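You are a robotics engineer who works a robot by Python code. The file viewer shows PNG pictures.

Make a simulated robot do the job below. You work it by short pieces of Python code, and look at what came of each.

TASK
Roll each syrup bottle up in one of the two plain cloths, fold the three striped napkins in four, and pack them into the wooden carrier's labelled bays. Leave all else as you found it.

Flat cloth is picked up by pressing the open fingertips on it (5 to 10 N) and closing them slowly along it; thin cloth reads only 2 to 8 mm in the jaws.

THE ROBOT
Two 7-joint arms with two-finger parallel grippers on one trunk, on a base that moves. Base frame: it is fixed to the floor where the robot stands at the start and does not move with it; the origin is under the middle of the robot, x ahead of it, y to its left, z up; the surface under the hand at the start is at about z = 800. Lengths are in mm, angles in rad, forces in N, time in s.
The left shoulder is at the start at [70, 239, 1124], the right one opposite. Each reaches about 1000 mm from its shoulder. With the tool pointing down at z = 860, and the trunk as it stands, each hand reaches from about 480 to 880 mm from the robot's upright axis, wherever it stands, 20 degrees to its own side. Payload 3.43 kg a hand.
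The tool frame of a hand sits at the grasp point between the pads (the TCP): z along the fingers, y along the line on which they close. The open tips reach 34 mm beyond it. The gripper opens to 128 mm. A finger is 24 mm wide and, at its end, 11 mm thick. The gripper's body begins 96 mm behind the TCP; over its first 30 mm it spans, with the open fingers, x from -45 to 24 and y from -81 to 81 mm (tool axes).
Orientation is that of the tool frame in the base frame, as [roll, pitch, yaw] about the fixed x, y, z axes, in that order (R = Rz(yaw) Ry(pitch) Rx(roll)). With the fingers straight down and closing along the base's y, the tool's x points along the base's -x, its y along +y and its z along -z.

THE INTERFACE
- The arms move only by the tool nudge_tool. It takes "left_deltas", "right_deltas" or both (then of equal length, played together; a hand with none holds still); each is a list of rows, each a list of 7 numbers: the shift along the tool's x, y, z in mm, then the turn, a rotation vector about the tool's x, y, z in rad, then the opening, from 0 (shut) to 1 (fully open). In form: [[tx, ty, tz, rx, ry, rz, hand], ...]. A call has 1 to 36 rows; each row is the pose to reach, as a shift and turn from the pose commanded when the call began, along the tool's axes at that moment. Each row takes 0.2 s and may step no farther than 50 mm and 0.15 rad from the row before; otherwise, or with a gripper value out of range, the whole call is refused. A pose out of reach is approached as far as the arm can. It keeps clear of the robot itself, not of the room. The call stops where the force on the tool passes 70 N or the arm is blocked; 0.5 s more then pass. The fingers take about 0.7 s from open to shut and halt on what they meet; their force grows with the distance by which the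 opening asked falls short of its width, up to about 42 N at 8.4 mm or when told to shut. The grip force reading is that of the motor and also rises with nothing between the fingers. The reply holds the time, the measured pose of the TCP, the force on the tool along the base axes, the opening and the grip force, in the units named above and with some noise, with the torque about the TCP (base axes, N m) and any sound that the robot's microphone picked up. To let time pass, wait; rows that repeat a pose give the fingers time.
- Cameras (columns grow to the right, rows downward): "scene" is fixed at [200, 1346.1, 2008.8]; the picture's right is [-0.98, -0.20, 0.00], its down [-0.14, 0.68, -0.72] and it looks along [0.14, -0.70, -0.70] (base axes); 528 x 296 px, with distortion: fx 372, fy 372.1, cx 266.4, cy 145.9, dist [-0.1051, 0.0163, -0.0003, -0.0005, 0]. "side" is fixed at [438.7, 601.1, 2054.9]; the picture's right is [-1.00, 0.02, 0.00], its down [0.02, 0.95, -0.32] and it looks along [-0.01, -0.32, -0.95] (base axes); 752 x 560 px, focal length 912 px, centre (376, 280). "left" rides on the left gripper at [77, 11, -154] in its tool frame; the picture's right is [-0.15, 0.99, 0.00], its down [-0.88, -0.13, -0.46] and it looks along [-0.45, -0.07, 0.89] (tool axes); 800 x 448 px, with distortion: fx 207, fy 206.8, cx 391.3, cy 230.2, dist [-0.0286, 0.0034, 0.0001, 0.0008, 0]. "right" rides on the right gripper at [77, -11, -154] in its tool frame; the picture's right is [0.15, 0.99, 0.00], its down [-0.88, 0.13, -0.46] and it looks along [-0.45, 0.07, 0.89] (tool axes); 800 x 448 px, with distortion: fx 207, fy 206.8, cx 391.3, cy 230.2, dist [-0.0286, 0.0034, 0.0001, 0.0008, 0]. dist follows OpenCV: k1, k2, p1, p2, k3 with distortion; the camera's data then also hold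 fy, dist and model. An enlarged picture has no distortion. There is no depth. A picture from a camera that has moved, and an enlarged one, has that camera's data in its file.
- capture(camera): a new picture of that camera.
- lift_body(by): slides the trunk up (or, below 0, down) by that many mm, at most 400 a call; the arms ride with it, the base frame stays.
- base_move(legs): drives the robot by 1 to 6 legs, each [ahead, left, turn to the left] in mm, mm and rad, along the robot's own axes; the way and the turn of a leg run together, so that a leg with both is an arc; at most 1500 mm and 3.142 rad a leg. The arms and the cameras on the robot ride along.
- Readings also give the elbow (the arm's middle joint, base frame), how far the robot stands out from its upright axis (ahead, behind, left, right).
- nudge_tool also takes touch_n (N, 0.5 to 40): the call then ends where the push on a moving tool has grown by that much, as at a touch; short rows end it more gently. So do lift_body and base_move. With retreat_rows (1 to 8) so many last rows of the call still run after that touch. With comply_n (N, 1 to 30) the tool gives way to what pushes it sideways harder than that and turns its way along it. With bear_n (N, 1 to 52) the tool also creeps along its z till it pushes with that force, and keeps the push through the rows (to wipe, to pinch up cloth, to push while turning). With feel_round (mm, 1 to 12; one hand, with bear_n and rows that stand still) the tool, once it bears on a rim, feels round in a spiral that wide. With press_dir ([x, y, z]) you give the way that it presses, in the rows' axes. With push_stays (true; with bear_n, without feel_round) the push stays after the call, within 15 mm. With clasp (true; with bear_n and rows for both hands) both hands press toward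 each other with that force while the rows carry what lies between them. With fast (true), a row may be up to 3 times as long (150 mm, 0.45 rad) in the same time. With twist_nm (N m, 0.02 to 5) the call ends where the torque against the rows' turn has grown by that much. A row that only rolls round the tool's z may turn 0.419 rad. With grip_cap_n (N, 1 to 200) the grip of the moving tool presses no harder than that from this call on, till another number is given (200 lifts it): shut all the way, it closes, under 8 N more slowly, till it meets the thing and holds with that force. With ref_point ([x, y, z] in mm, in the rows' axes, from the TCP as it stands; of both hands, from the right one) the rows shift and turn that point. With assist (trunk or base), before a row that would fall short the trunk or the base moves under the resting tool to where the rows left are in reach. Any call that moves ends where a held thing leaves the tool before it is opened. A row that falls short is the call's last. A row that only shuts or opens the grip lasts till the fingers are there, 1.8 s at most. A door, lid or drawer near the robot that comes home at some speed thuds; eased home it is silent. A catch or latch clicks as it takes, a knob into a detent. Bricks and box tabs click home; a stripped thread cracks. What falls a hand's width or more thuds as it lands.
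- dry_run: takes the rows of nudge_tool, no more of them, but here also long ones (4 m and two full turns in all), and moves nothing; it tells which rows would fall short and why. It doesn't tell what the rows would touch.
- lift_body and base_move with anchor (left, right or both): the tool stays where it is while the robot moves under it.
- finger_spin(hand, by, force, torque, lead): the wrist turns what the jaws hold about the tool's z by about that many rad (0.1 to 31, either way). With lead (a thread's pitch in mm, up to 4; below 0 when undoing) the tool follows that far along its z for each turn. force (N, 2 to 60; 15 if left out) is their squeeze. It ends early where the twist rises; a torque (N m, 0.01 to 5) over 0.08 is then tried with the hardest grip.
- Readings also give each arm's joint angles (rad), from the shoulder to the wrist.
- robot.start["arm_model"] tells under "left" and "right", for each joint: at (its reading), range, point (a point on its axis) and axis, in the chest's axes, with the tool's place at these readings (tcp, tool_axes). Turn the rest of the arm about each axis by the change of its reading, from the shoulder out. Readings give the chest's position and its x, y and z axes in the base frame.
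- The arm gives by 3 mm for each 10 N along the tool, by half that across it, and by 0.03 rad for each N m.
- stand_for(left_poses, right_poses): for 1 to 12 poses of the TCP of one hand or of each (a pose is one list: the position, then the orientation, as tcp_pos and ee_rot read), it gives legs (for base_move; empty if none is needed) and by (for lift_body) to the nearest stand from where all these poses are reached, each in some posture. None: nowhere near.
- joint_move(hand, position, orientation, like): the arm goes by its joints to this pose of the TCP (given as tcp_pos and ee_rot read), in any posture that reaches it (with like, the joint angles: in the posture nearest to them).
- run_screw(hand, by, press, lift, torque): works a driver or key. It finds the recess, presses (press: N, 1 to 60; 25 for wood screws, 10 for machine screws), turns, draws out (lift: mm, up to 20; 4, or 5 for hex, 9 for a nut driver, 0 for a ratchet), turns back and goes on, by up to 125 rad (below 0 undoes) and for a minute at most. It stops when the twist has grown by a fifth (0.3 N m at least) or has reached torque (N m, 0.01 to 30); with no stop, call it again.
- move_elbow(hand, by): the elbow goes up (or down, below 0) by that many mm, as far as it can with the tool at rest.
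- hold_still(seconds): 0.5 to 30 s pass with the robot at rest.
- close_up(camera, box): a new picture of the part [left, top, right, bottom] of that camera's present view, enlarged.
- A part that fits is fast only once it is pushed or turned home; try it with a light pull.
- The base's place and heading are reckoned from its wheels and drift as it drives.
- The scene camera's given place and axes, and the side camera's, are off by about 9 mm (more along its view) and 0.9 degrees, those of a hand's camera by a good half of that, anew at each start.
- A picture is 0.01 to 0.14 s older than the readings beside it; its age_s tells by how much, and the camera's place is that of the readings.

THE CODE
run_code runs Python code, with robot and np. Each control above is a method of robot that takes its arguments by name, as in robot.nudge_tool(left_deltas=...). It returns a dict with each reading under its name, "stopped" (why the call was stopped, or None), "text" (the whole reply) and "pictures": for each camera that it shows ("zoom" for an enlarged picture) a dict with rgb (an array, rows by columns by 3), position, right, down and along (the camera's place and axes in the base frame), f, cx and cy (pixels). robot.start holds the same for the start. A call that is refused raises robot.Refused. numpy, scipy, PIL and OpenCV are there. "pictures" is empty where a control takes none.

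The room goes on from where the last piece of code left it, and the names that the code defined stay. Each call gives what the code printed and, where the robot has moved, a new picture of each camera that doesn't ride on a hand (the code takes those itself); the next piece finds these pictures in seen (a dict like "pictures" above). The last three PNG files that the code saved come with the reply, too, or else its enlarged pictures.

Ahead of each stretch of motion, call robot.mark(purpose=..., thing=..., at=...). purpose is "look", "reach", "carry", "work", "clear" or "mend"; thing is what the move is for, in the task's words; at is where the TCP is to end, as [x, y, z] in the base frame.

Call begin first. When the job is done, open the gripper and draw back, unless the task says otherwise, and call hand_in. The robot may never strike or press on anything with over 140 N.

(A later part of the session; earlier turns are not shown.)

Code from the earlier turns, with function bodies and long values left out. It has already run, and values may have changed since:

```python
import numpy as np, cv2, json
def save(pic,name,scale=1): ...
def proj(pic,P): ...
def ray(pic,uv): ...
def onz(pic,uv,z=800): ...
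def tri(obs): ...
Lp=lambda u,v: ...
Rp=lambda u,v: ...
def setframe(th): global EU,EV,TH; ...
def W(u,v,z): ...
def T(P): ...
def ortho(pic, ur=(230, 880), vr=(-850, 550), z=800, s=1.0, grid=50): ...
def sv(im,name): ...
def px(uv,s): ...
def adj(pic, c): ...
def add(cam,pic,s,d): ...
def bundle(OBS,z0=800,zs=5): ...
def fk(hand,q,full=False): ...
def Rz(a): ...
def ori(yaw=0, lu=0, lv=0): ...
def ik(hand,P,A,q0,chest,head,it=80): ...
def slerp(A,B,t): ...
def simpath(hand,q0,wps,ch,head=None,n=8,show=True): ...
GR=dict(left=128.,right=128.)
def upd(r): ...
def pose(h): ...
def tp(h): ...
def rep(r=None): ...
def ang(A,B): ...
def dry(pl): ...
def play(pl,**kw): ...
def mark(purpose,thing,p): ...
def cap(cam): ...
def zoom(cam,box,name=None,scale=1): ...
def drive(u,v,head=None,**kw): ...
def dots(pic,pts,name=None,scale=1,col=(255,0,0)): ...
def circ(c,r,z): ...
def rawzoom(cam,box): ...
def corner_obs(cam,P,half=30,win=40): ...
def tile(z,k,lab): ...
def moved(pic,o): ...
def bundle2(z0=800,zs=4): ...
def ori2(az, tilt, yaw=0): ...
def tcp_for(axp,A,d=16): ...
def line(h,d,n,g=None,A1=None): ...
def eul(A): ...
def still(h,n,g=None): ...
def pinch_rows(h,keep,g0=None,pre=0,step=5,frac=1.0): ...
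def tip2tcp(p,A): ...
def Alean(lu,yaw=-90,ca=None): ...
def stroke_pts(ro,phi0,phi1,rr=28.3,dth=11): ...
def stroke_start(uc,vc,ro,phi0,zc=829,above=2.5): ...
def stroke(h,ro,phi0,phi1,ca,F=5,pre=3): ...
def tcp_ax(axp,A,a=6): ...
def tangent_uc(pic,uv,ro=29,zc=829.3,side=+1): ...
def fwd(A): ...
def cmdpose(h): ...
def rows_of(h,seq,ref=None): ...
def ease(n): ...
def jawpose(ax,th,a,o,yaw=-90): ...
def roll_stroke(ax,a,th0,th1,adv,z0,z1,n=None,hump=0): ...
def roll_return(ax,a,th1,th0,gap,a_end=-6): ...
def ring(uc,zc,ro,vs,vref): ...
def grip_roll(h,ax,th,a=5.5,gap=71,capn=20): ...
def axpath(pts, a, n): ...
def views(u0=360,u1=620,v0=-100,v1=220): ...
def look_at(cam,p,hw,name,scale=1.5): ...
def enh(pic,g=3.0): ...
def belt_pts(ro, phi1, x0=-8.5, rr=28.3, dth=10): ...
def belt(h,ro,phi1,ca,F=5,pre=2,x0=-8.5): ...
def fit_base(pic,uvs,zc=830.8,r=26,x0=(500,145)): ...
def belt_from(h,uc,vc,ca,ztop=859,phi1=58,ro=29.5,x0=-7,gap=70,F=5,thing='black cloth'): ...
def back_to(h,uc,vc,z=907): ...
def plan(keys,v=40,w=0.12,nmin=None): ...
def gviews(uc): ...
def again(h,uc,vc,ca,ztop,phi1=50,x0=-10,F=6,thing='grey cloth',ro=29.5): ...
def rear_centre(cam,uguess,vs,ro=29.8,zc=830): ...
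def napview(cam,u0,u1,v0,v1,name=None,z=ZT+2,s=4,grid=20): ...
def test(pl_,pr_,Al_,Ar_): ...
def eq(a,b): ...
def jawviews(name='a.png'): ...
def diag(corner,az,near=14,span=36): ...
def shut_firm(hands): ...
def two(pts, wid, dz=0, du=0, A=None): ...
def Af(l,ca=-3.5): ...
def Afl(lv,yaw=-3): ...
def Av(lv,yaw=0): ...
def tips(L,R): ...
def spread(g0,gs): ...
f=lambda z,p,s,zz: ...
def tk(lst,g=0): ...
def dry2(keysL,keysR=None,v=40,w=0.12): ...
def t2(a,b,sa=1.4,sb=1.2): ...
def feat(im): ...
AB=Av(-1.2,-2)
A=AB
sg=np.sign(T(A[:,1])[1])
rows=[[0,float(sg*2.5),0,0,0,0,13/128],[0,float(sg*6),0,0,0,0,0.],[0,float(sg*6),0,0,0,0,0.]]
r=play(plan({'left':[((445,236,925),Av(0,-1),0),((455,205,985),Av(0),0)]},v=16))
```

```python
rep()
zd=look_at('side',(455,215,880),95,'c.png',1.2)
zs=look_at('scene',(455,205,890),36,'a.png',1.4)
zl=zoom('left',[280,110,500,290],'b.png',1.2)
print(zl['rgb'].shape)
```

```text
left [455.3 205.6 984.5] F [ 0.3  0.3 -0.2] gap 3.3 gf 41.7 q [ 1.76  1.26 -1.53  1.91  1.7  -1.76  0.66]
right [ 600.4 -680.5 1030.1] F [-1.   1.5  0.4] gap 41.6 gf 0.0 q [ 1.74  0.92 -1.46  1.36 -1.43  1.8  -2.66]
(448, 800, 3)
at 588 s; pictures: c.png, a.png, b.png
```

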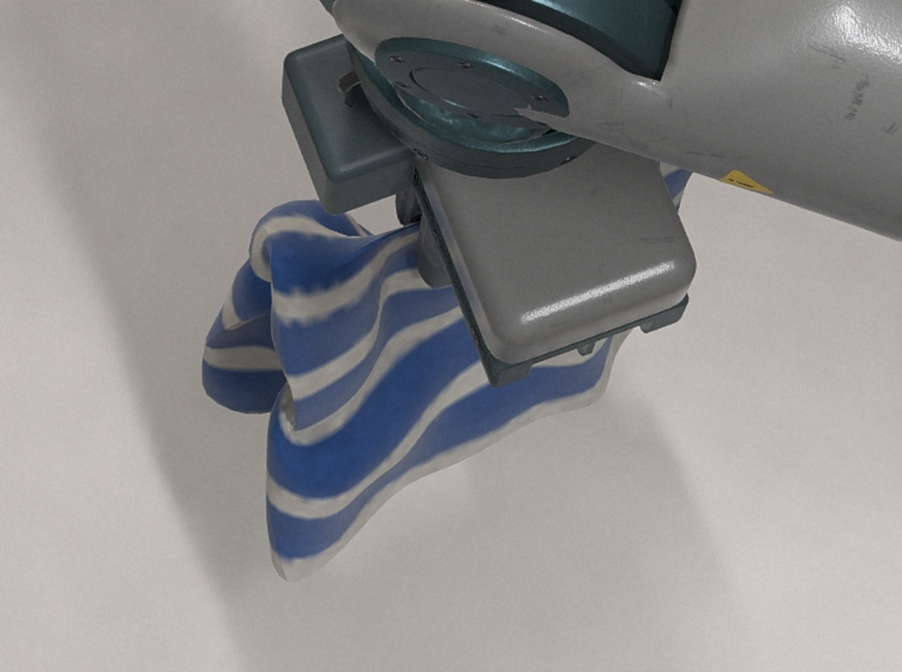

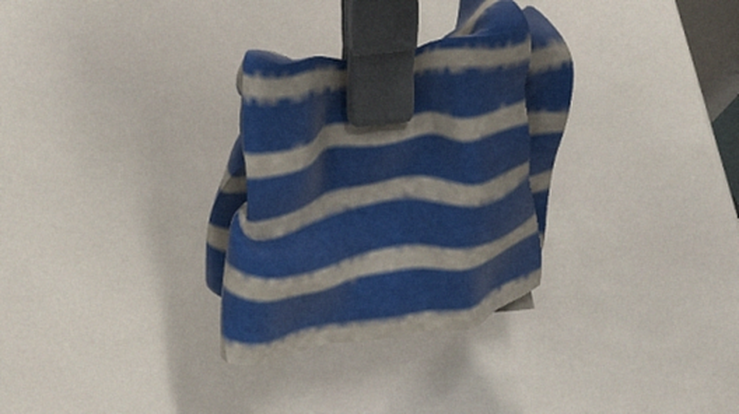

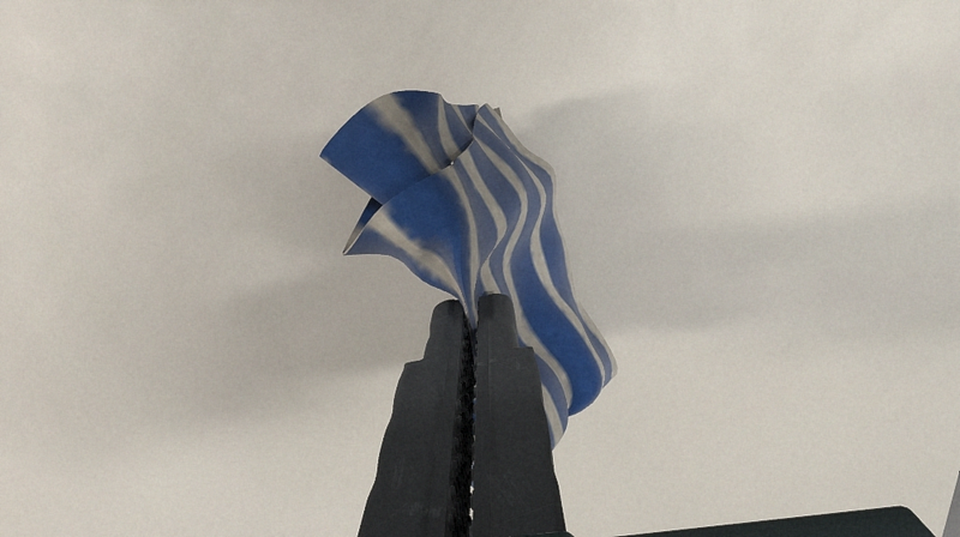

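```python
tipp=tp('left')-[0,0,34]
def t3(obs):
    P,e=tri(obs);return (T(P)-tipp).round(0),np.round(np.abs(np.array(e)).max(),1)
S=lambda x,y:(zs,np.array([x,y])/1.4);Dd=lambda x,y:(zd,np.array([x,y])/1.2);L=lambda x,y:(zl,np.array([x,y])/1.2)
print('far end corner',t3([S(227,361),Dd(288,579),L(614,378)]))
print('near end corner',t3([S(540,287),L(485,105)]))
print('near under corner',t3([S(534,309),L(499,109)]))
print('far lower flap',t3([S(208,283),Dd(204,385)]))
print('near ruffle',t3([S(572,62),L(405,91)]))
def B(lv): return ori(-180,0,lv)
def tb(lst,g=0): return [(tuple(tip2tcp(p[:3],B(p[3]))),B(p[3]),g) for p in lst]
def tk2(p,yaw,lv):
    A=ori(yaw,0,lv);return (tuple(tip2tcp(p,A)),A,0)
carry=[tk2((475,130,1005),-30,2),tk2((515,-40,1040),-90,7),tk2((570,-230,1046),-150,13),tk2((610,-370,1044),-178,17)]+tb([(622,-465,1020,18),(623,-478,965,18)])
lay=tb([(623,-472,935,20),(623,-448,900,24),(623,-418,862,28),(623,-398,832,30)])
d=dry(plan({'left':carry},v=30,w=0.12));d2=dry(plan({'left':carry+lay},v=30,w=0.12))
```

```text
far end corner (array([ 66.,  57., -70.]), np.float64(4.8))
near end corner (array([ -64.,   13., -100.]), np.float64(1.8))
near under corner (array([ -61.,   19., -106.]), np.float64(1.5))
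far lower flap (array([ 66.,  -7., -99.]), np.float64(0.5))
near ruffle (array([-78.,  -9.,   4.]), np.float64(0.3))
34 rows; every row is in reach
39 rows; every row is in reach
at 588 s; pictures: scene, side
```

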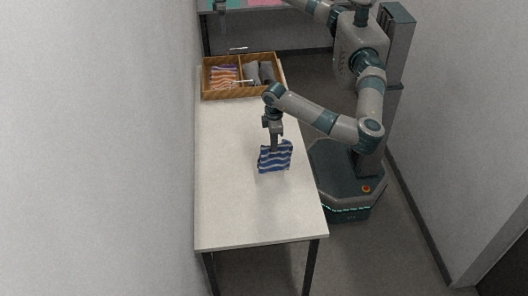

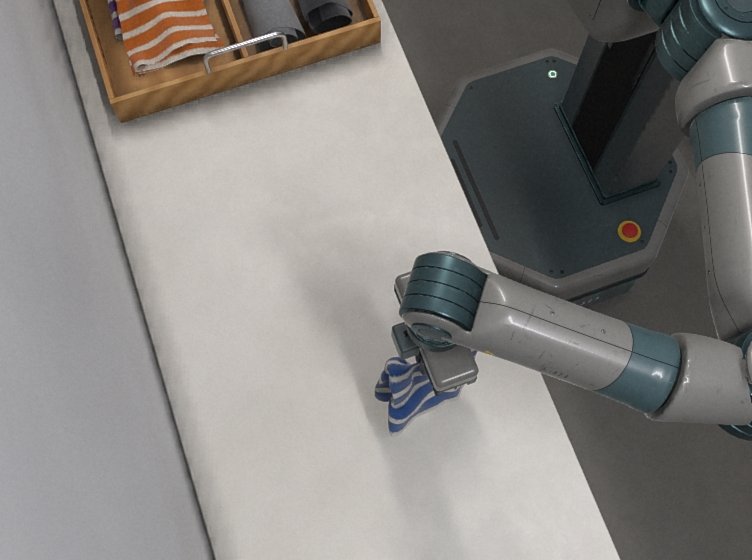

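```python
mark('carry','blue striped napkin',tuple(tip2tcp((626,-398,832),B(30))))
carry=[tk2((475,130,1005),-30,2),tk2((515,-40,1038),-90,7),tk2((570,-230,1042),-150,13),tk2((612,-365,1038),-178,17)]+tb([(625,-450,1012,18),(626,-466,958,18)])
pl=plan({'left':carry},v=30,w=0.12);d=dry(pl)
if 'every row' in d['text']:
    r=play(pl);rep(r)
zs=look_at('scene',(626,-470,880),50,'a.png',1.5)
zr=zoom('right',[340,90,600,300],'b.png',1.2)
zl=zoom('left',[250,90,530,300],'c.png',1.2)
```

```text
33 rows; every row is in reach
left [ 627.  -455.4  991.7] F [-0.4 -1.1  0.9] gap 3.3 gf 42.2 q [ 1.62 -0.14 -1.34  0.91  1.63 -1.5  -2.08]
right [ 600.4 -681.6 1029.5] F [-0.7  1.5  0.2] gap 41.6 gf 0.1 q [ 1.75  0.92 -1.46  1.36 -1.43  1.8  -2.66]
at 596 s; pictures: scene, side, a.png, b.png, c.png
```

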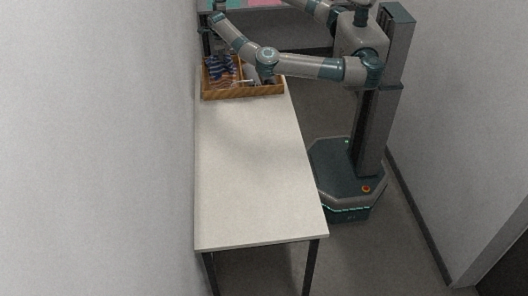

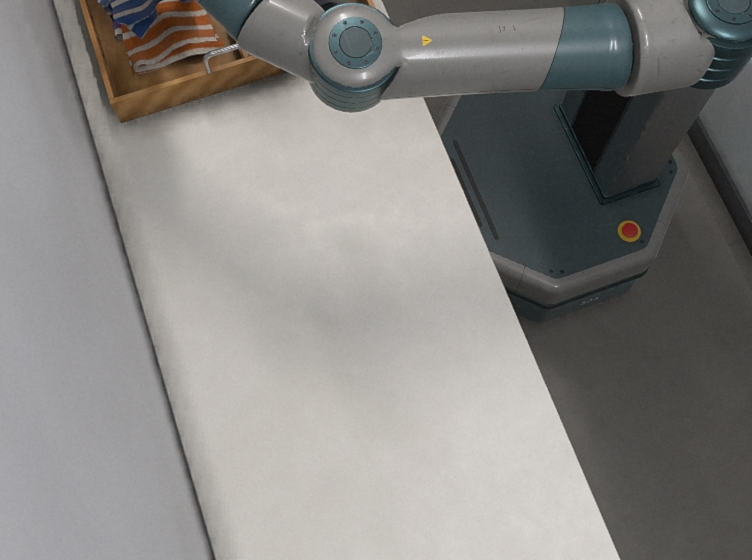

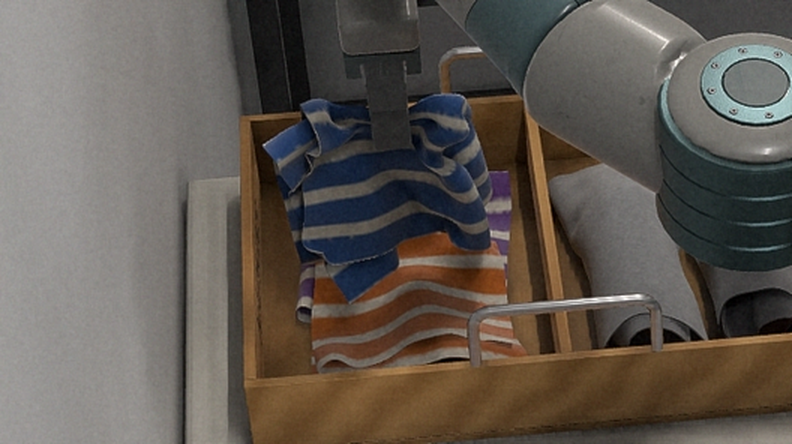

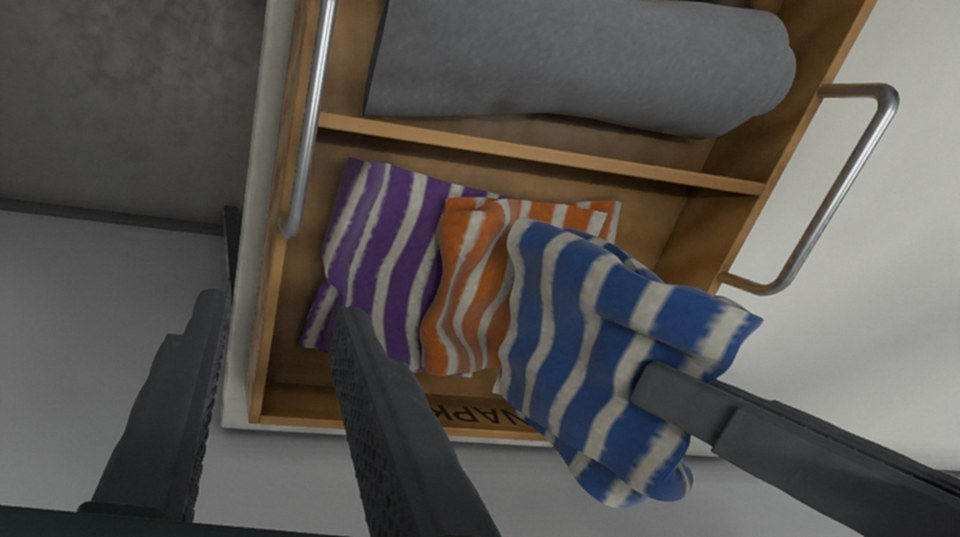

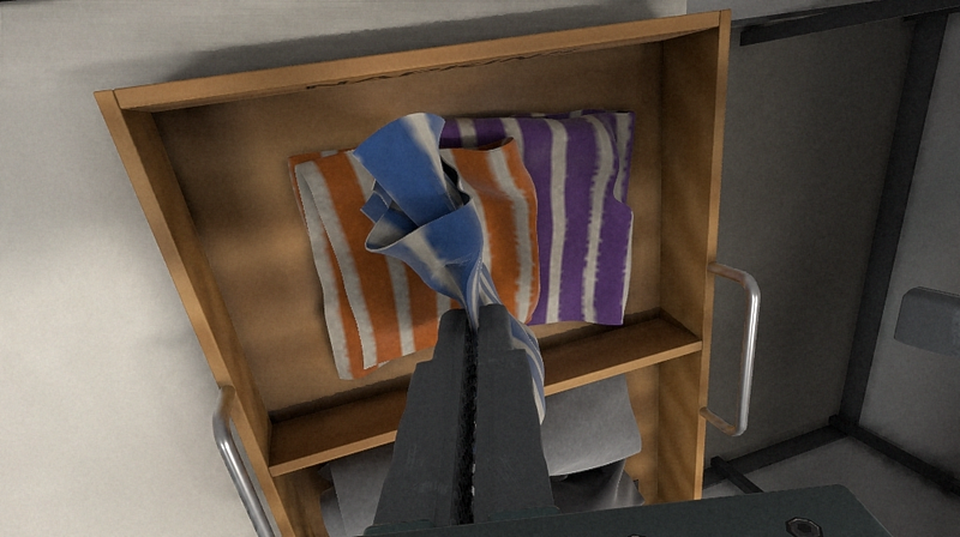

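```python
zs=look_at('scene',(630,-475,905),22,'a.png',1.8)
zd=look_at('side',(630,-440,900),70,'b.png',1.3)
zr=zoom('right',[450,175,570,295],'c.png',1.2)
```

```text
at 596 s; pictures: a.png, b.png, c.png
```

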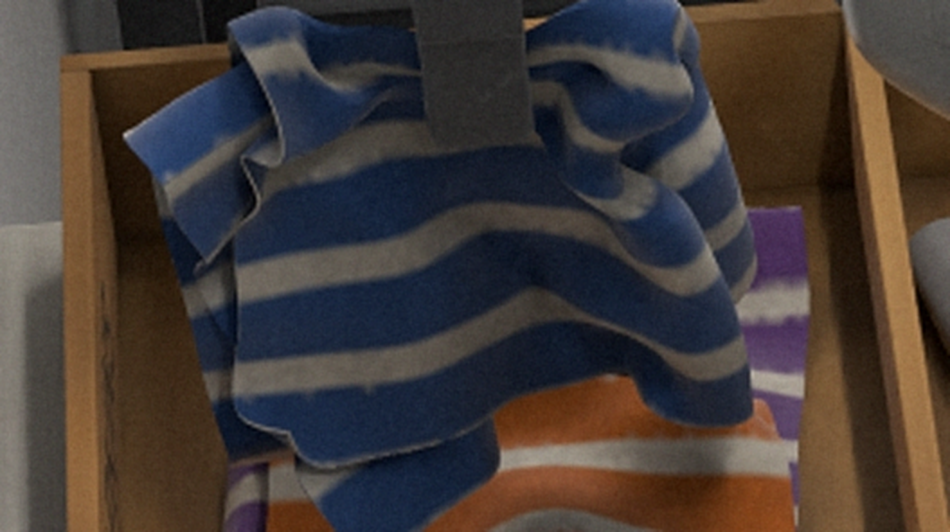

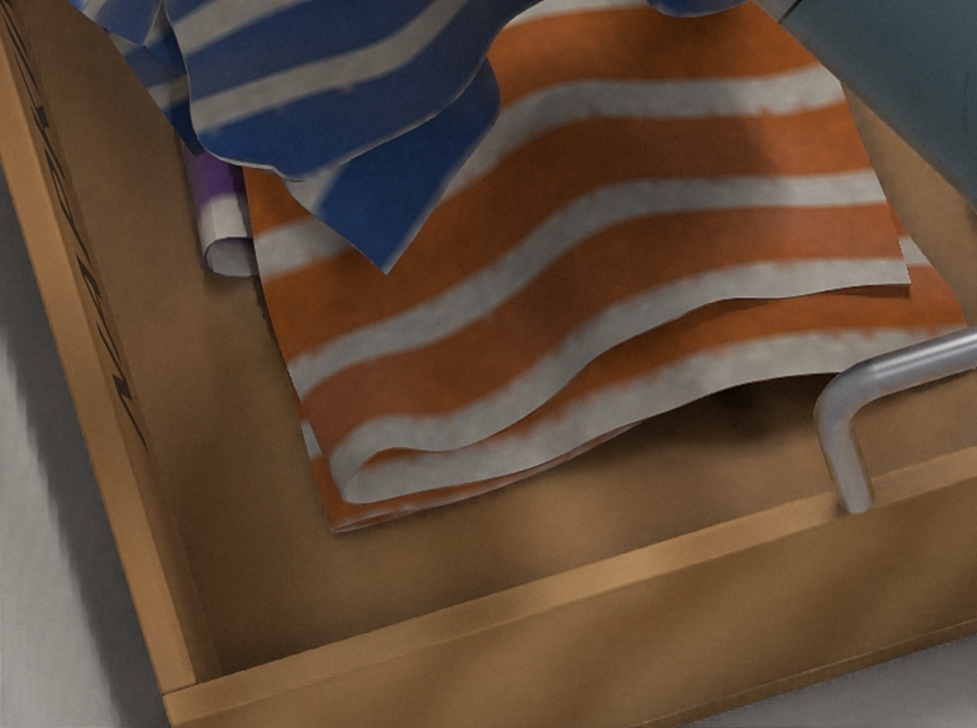

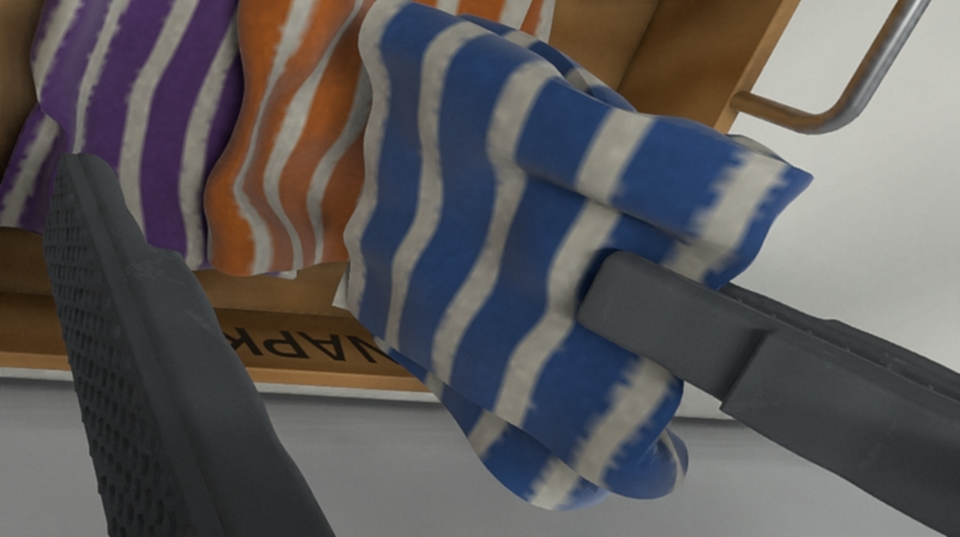

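```python
zs=look_at('scene',(630,-475,885),26,'a.png',1.8)
zl=zoom('left',[320,110,470,260],'c.png',1.3)
```

```text
at 596 s; pictures: a.png, c.png
```

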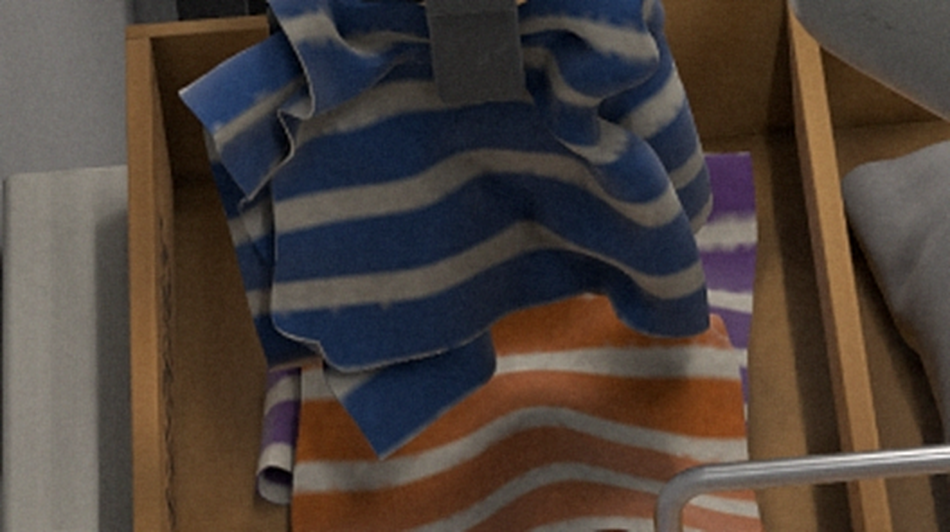

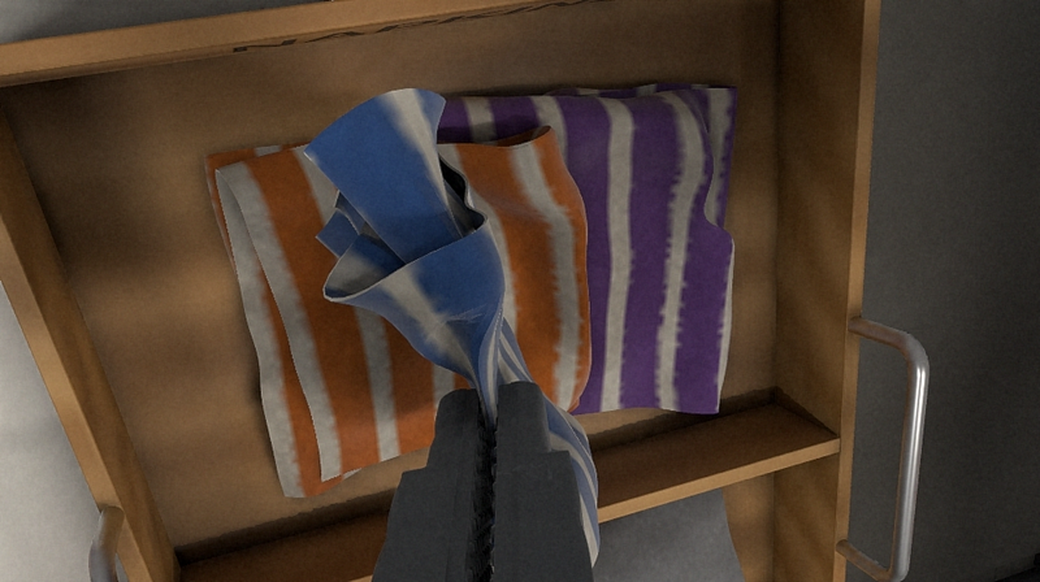

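```python
def t3(obs):
    P,e=tri(obs);return T(P).round(0),np.round(np.abs(np.array(e)).max(),1)
S=lambda x,y:(zs,np.array([x,y])/1.8);Dd=lambda x,y:(zd,np.array([x,y])/1.3);L=lambda x,y:(zl,np.array([x,y])/1.3);R=lambda x,y:(zr,np.array([x,y])/1.2)
print('tips',T(pose('left')[0]+34*pose('left')[1][:,2]).round(0))
print('corner',t3([S(381,458),Dd(387,273),L(315,236)]), t3([S(381,458),Dd(387,273)]))
print('corner root',t3([S(494,360),Dd(498,100)]))
print('outer under corner',t3([S(320,345),Dd(276,170)]))
print('outer under bend',t3([S(274,325),Dd(200,140)]))
print('far edge low',t3([S(270,366),Dd(197,158)]))
print('under near low',t3([S(680,336),Dd(690,15)]))
```

```text
tips [ 627. -466.  959.]
corner (array([ 667., -440.,  848.]), np.float64(2.8)) (array([ 667., -441.,  846.]), np.float64(1.1))
corner root (array([ 631., -464.,  861.]), np.float64(2.0))
outer under corner (array([ 680., -448.,  883.]), np.float64(0.9))
outer under bend (array([ 693., -461.,  882.]), np.float64(1.6))
far edge low (array([ 697., -474.,  859.]), np.float64(1.9))
under near low (array([ 581., -473.,  859.]), np.float64(18.7))
at 596 s; pictures: none, as the robot has not moved
```

```python
k1=tb([(626,-505,974,24),(626,-543,972,28),(626,-544,954,28),(626,-510,932,28),(626,-470,903,29)])
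k2=tb([(626,-425,864,30),(626,-398,834,30)])
d=dry(plan({'left':k1+k2},v=16,w=0.08))
if 'every row' in d['text']:
    r=play(plan({'left':k1},v=14,w=0.08));rep(r)
zs=look_at('scene',(630,-480,860),32,'a.png',1.6)
zr=zoom('right',[400,140,570,290],'b.png',1.2)
zd=look_at('side',(630,-440,860),90,'c.png',1.2)
```

```text
19 rows; every row is in reach
left [ 626.4 -453.   933. ] F [-0.3 -1.6  0.4] gap 3.3 gf 41.6 q [ 1.45 -0.03 -1.29  1.09  1.57 -1.32 -2.07]
right [ 600.4 -681.6 1029.6] F [-0.3  1.3  0.6] gap 41.6 gf 0.2 q [ 1.74  0.92 -1.46  1.37 -1.43  1.79 -2.66]
at 599 s; pictures: scene, side, a.png, b.png, c.png
```

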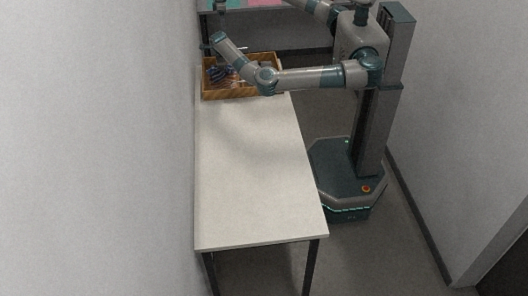

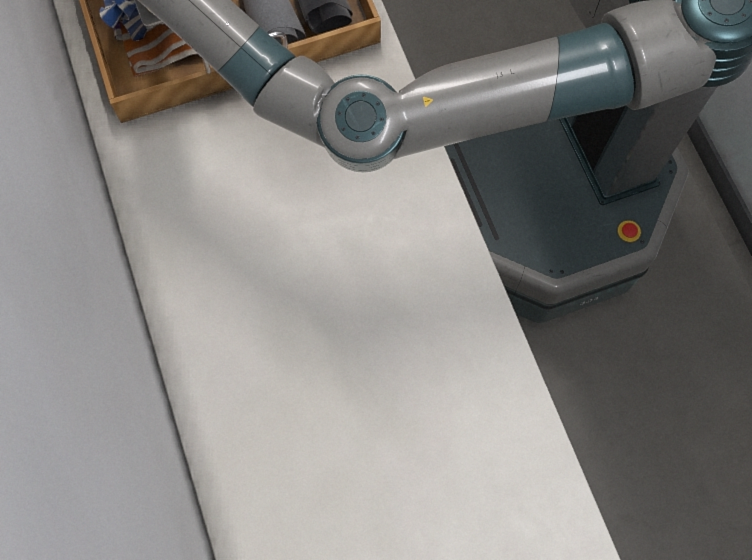

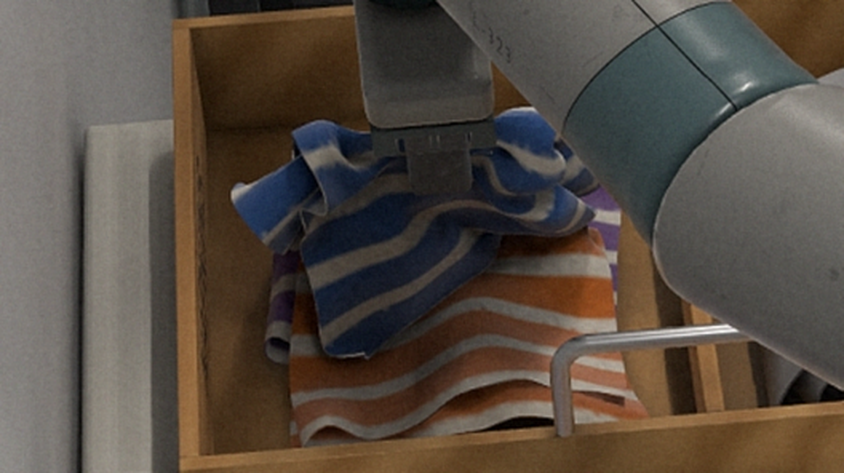

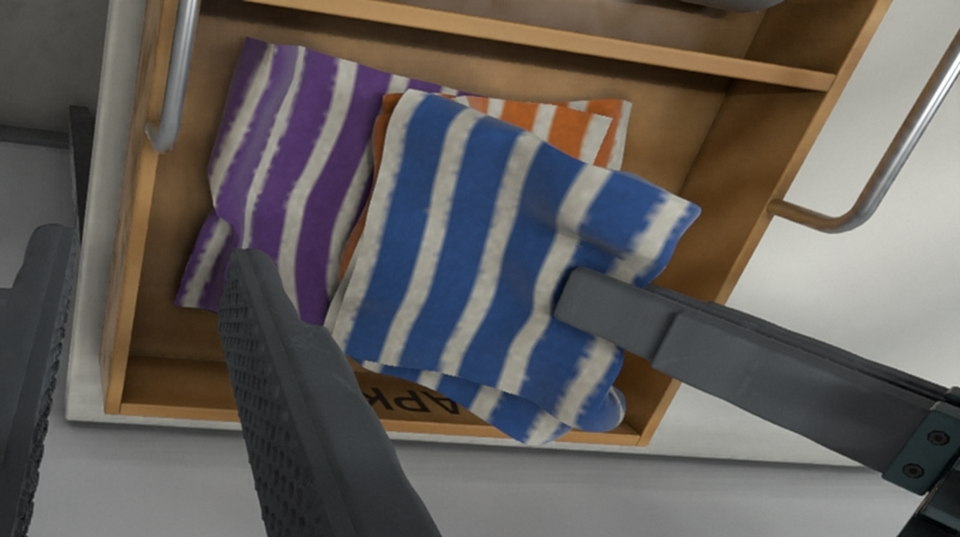

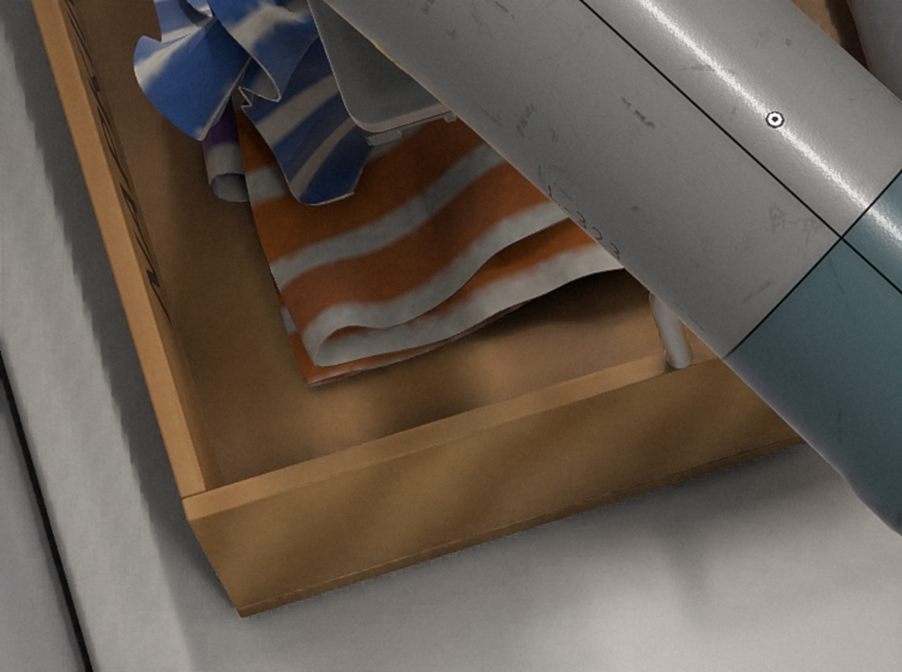

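```python
S=lambda x,y:(zs,np.array([x,y])/1.6);Dd=lambda x,y:(zd,np.array([x,y])/1.2)
wing,e=t3([S(233,192),Dd(136,62)]);print('wing',wing,e,'corner',t3([S(366,357),Dd(353,196)]),'wing +v',t3([S(276,250),Dd(198,139)]))
uu=626-float(np.clip(wing[0]-712,0,8));print(uu)
k2=tb([((626+uu)/2,-461,889,29),(uu,-432,869,30),(uu,-408,847,30),(uu,-399,835,30)])
pl=plan({'left':k2},v=10,w=0.08);d=dry(pl)
if 'every row' in d['text']:
    r=play(pl,touch_n=4);rep(r)
zs=look_at('scene',(630,-460,840),32,'a.png',1.6)
zr=zoom('right',[400,140,570,290],'b.png',1.2)
zl=zoom('left',[270,90,530,300],'c.png',1.2)
```

```text
wing [ 709. -468.  899.] 0.0 corner (array([ 665., -460.,  819.]), np.float64(2.1)) wing +v (array([ 697., -448.,  884.]), np.float64(8.2))
626.0
12 rows; every row is in reach
left [ 626.1 -382.2  864.3] F [-0.  -1.   1.9] gap 3.3 gf 42.1 q [ 1.35  0.15 -1.32  1.26  1.55 -1.24 -2.11]
right [ 600.5 -681.5 1029.6] F [-0.6  1.5  0.7] gap 41.6 gf 0.1 q [ 1.74  0.92 -1.46  1.36 -1.43  1.8  -2.66]
at 604 s; pictures: scene, side, a.png, b.png, c.png
```

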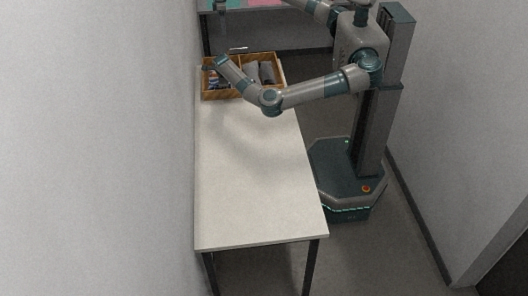

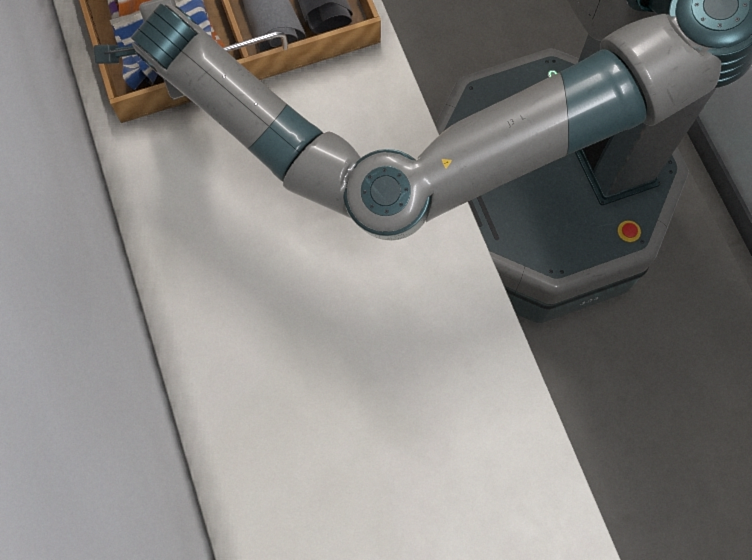

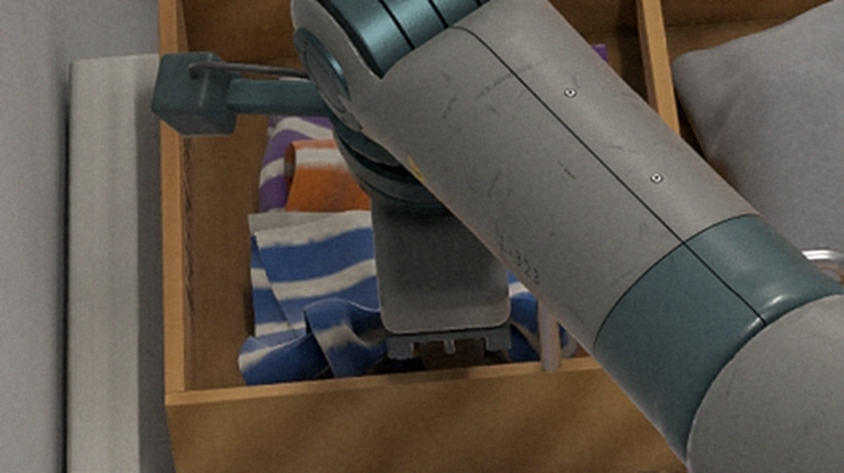

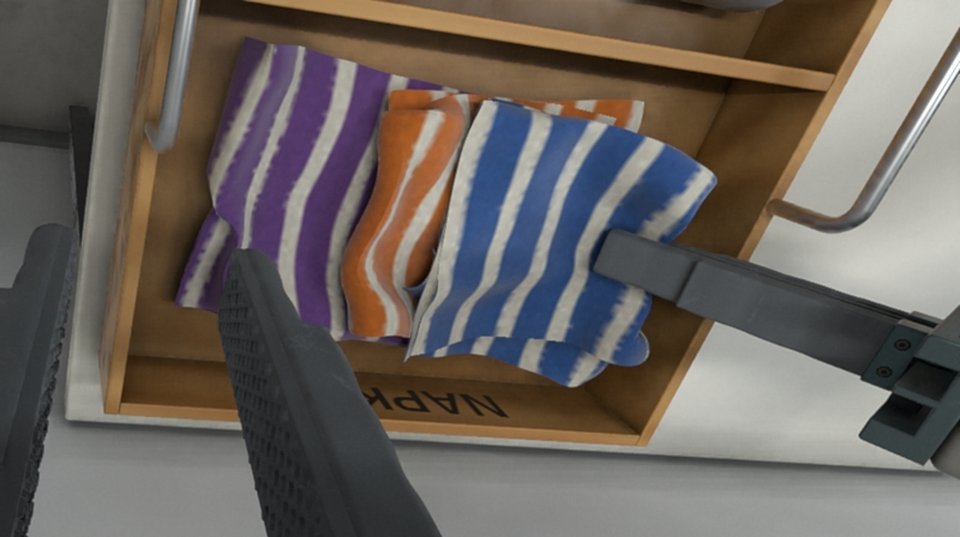

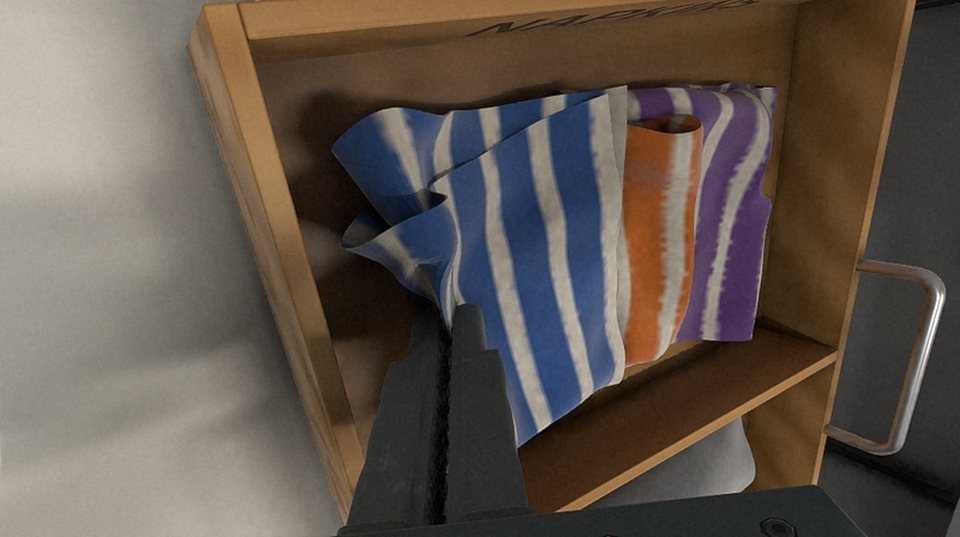

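```python
P,A=pose('left');p=T(P)
s30,c30=np.sin(np.radians(30)),np.cos(np.radians(30))
up=np.array([0,-c30,s30]);back=np.array([0,s30,c30])
mark('clear','blue striped napkin',(626,-350,935))
rows=[(W(*(p+up*12.3*k/3+[0,0,-1.0*k])),A,3.3+24.7*k/3) for k in(1,2,3)]
r=play({'left':rows+[rows[-1]]});rep(r)
p1=p+up*12.3+[0,0,-3]
keys=[(tuple(p1+back*14+[0,3,0]),B(30),28),(tuple(p1+back*42+[0,5,0]),B(29),28),((626,-350,935),B(24),28)]
pl=plan({'left':keys},v=14,w=0.1);d=dry(pl)
if 'every row' in d['text']:
    r=play(pl);rep(r)
zs=look_at('scene',(630,-460,840),32,'a.png',1.6)
zr=zoom('right',[400,140,570,290],'b.png',1.2)
zl=zoom('left',[290,110,510,290],'c.png',1.2)
```

```text
left [ 626.1 -392.8  867.5] F [-0.1  0.1  1. ] gap 28.3 gf 0.1 q [ 1.35  0.13 -1.32  1.24  1.55 -1.24 -2.1 ]
right [ 600.5 -681.6 1029.6] F [-0.6  1.5  0.5] gap 41.6 gf 0.0 q [ 1.74  0.92 -1.46  1.36 -1.43  1.8  -2.66]
7 rows; every row is in reach
left [ 626.1 -350.4  934.8] F [-0.7 -1.   0.8] gap 28.3 gf 0.0 q [ 1.48  0.17 -1.32  1.28  1.61 -1.39 -2.05]
right [ 600.5 -681.4 1029.7] F [-0.5  1.6  0.3] gap 41.6 gf 0.0 q [ 1.74  0.92 -1.46  1.36 -1.43  1.8  -2.66]
at 607 s; pictures: scene, side, a.png, b.png, c.png
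```

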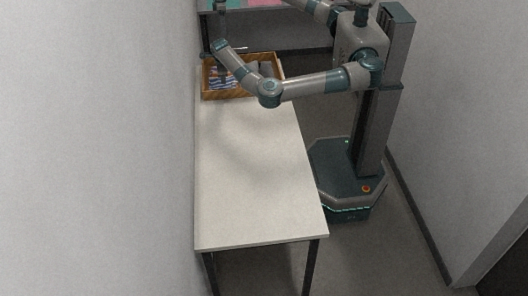

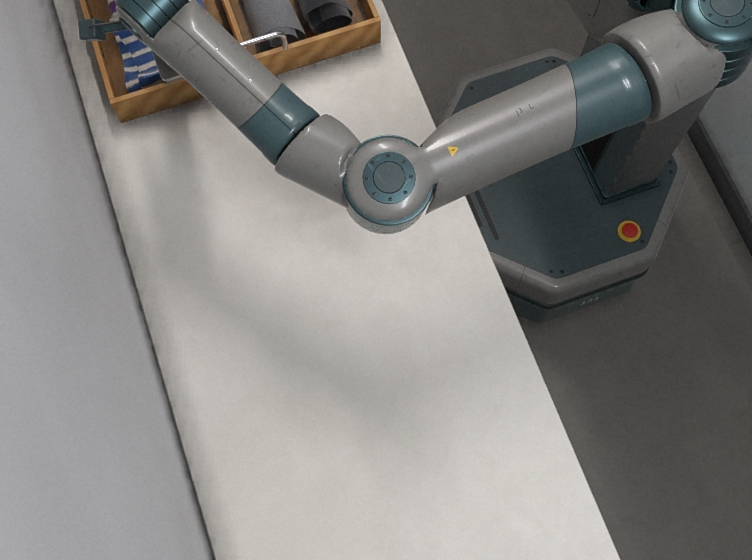

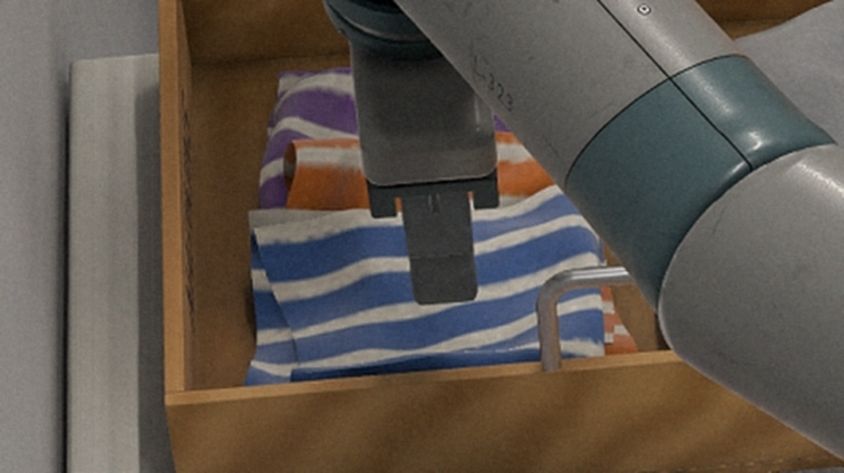

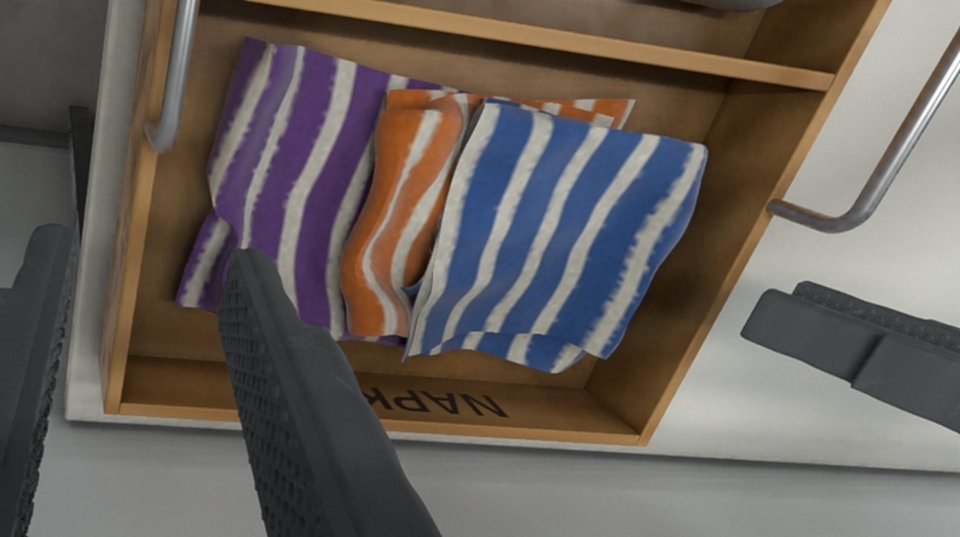

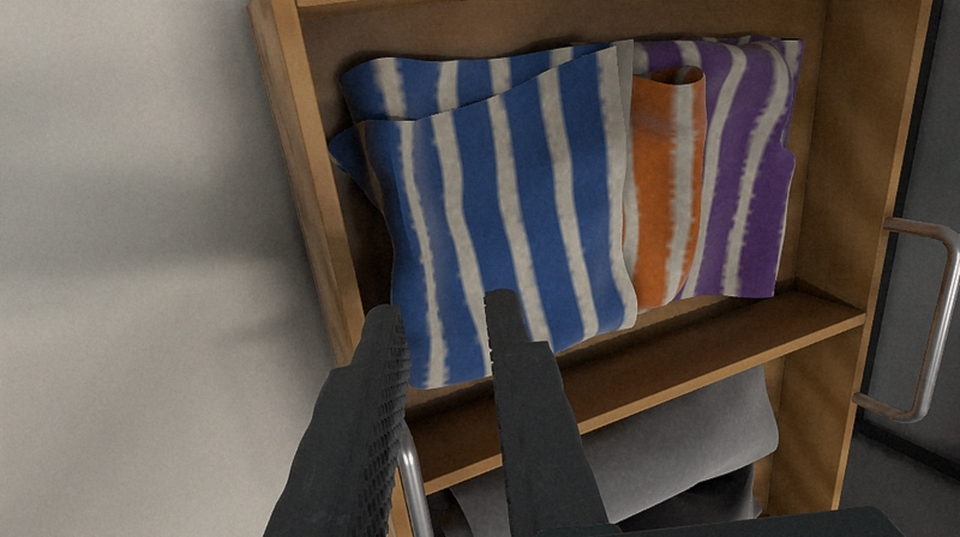

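```python
def boxfor(cam,us,vs,z=830,m=8):
    c=proj(cap(cam),np.array([W(u,v,z) for u in us for v in vs]));x0,y0=np.maximum(c.min(0)-m,0);x1,y1=c.max(0)+m
    return [x0,y0,min(x1,800),min(y1,448)]
zl2=zoom('left',boxfor('left',(530,730),(-350,-650)));zr2=zoom('right',boxfor('right',(530,730),(-350,-650)))
sv(np.hstack([ortho(zl2,(525,735),(-655,-345),835,s=2,grid=50),ortho(zr2,(525,735),(-655,-345),835,s=2,grid=50)]),'a.png')
L=lambda x,y:(zl,np.array([x,y])/1.2);R=lambda x,y:(zr,np.array([x,y])/1.2)
print('blue far end corner',t3([L(632,40),R(405,361)]))
print('blue near end corner',t3([L(634,326),R(485,100)]))
print('blue fold near top',t3([L(420,389),R(706,147)]))
print('blue fold far top',t3([L(368,121),R(604,359)]))
print('orange fold far',t3([L(700,80),R(352,336)]))
zoom('right',[330,0,600,200],'b.png',1.2)
look_at('side',(420,-390,840),70,'c.png',1.2)
```

```text
blue far end corner (array([ 704., -498.,  837.]), np.float64(1.5))
blue near end corner (array([ 560., -500.,  833.]), np.float64(1.6))
blue fold near top (array([ 567., -371.,  834.]), np.float64(0.2))
blue fold far top (array([ 693., -371.,  834.]), np.float64(2.4))
orange fold far (array([ 685., -535.,  842.]), np.float64(4.8))
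at 607 s; pictures: a.png, b.png, c.png
```

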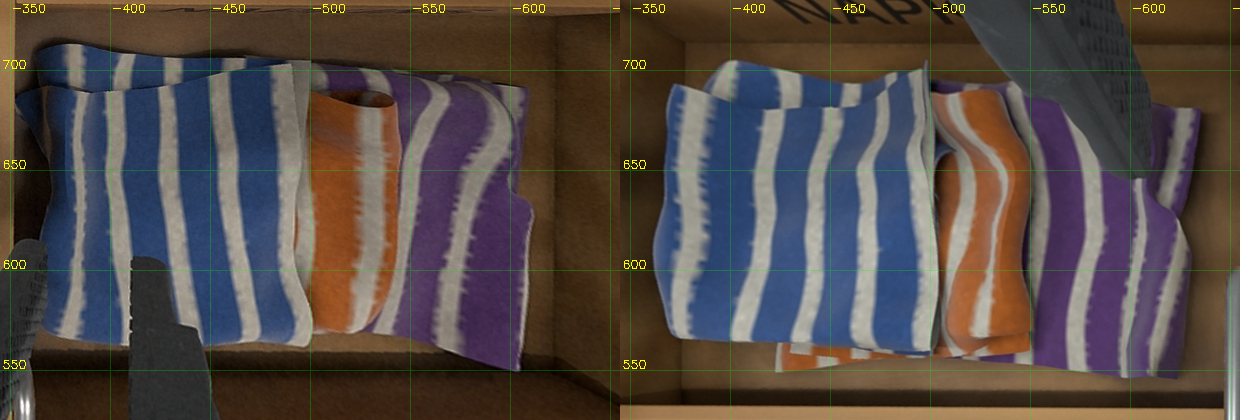

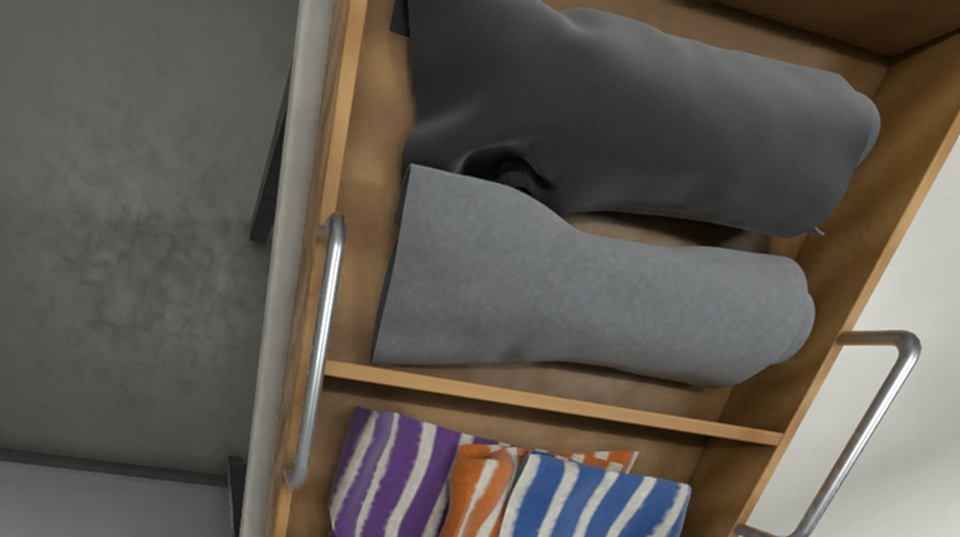

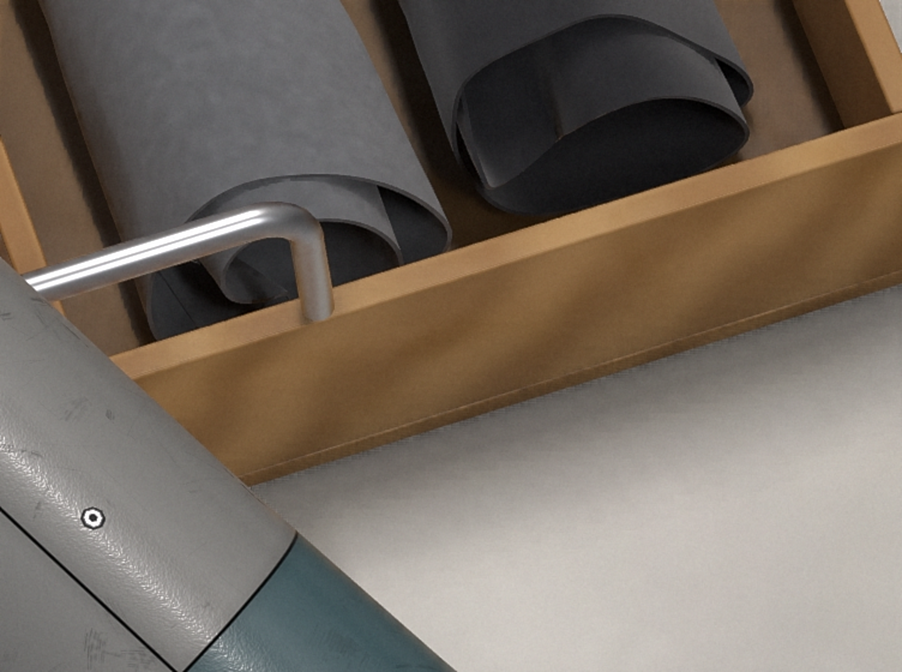

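```python
mark('clear','wooden carrier',(500,-40,1050))
kl=[((615,-300,1000),ori(-175,0,17),60),((500,-40,1050),ori(-150,0,0),128)]
kr=[((590,-688,1045),Av(-4),65),((500,-720,1075),Av(0),128)]
pl=plan({'left':kl,'right':kr},v=36);d=dry(pl)
if 'every row' in d['text']:
    r=play(pl);rep(r)
    r=upd(robot.hold_still(seconds=1.5))
zs=look_at('scene',(526,-500,840),50,'a.png',1.8)
zd=look_at('side',(526,-400,840),170,'b.png',1.2)
p=cap('scene');save(p,'c.png',2)
```

```text
12 rows; every row is in reach
left [ 500.4  -39.2 1050.4] F [ 0.9  0.1 -0.2] gap 128.0 gf 0.2 q [ 1.8   0.75 -1.44  1.88  1.82 -1.79 -1.45]
right [ 500.  -719.7 1074.9] F [-0.5  1.2  0.7] gap 127.6 gf 0.1 q [ 1.88  1.12 -1.48  1.67 -1.39  1.92 -2.56]
at 611 s; pictures: scene, side, a.png, b.png, c.png
```

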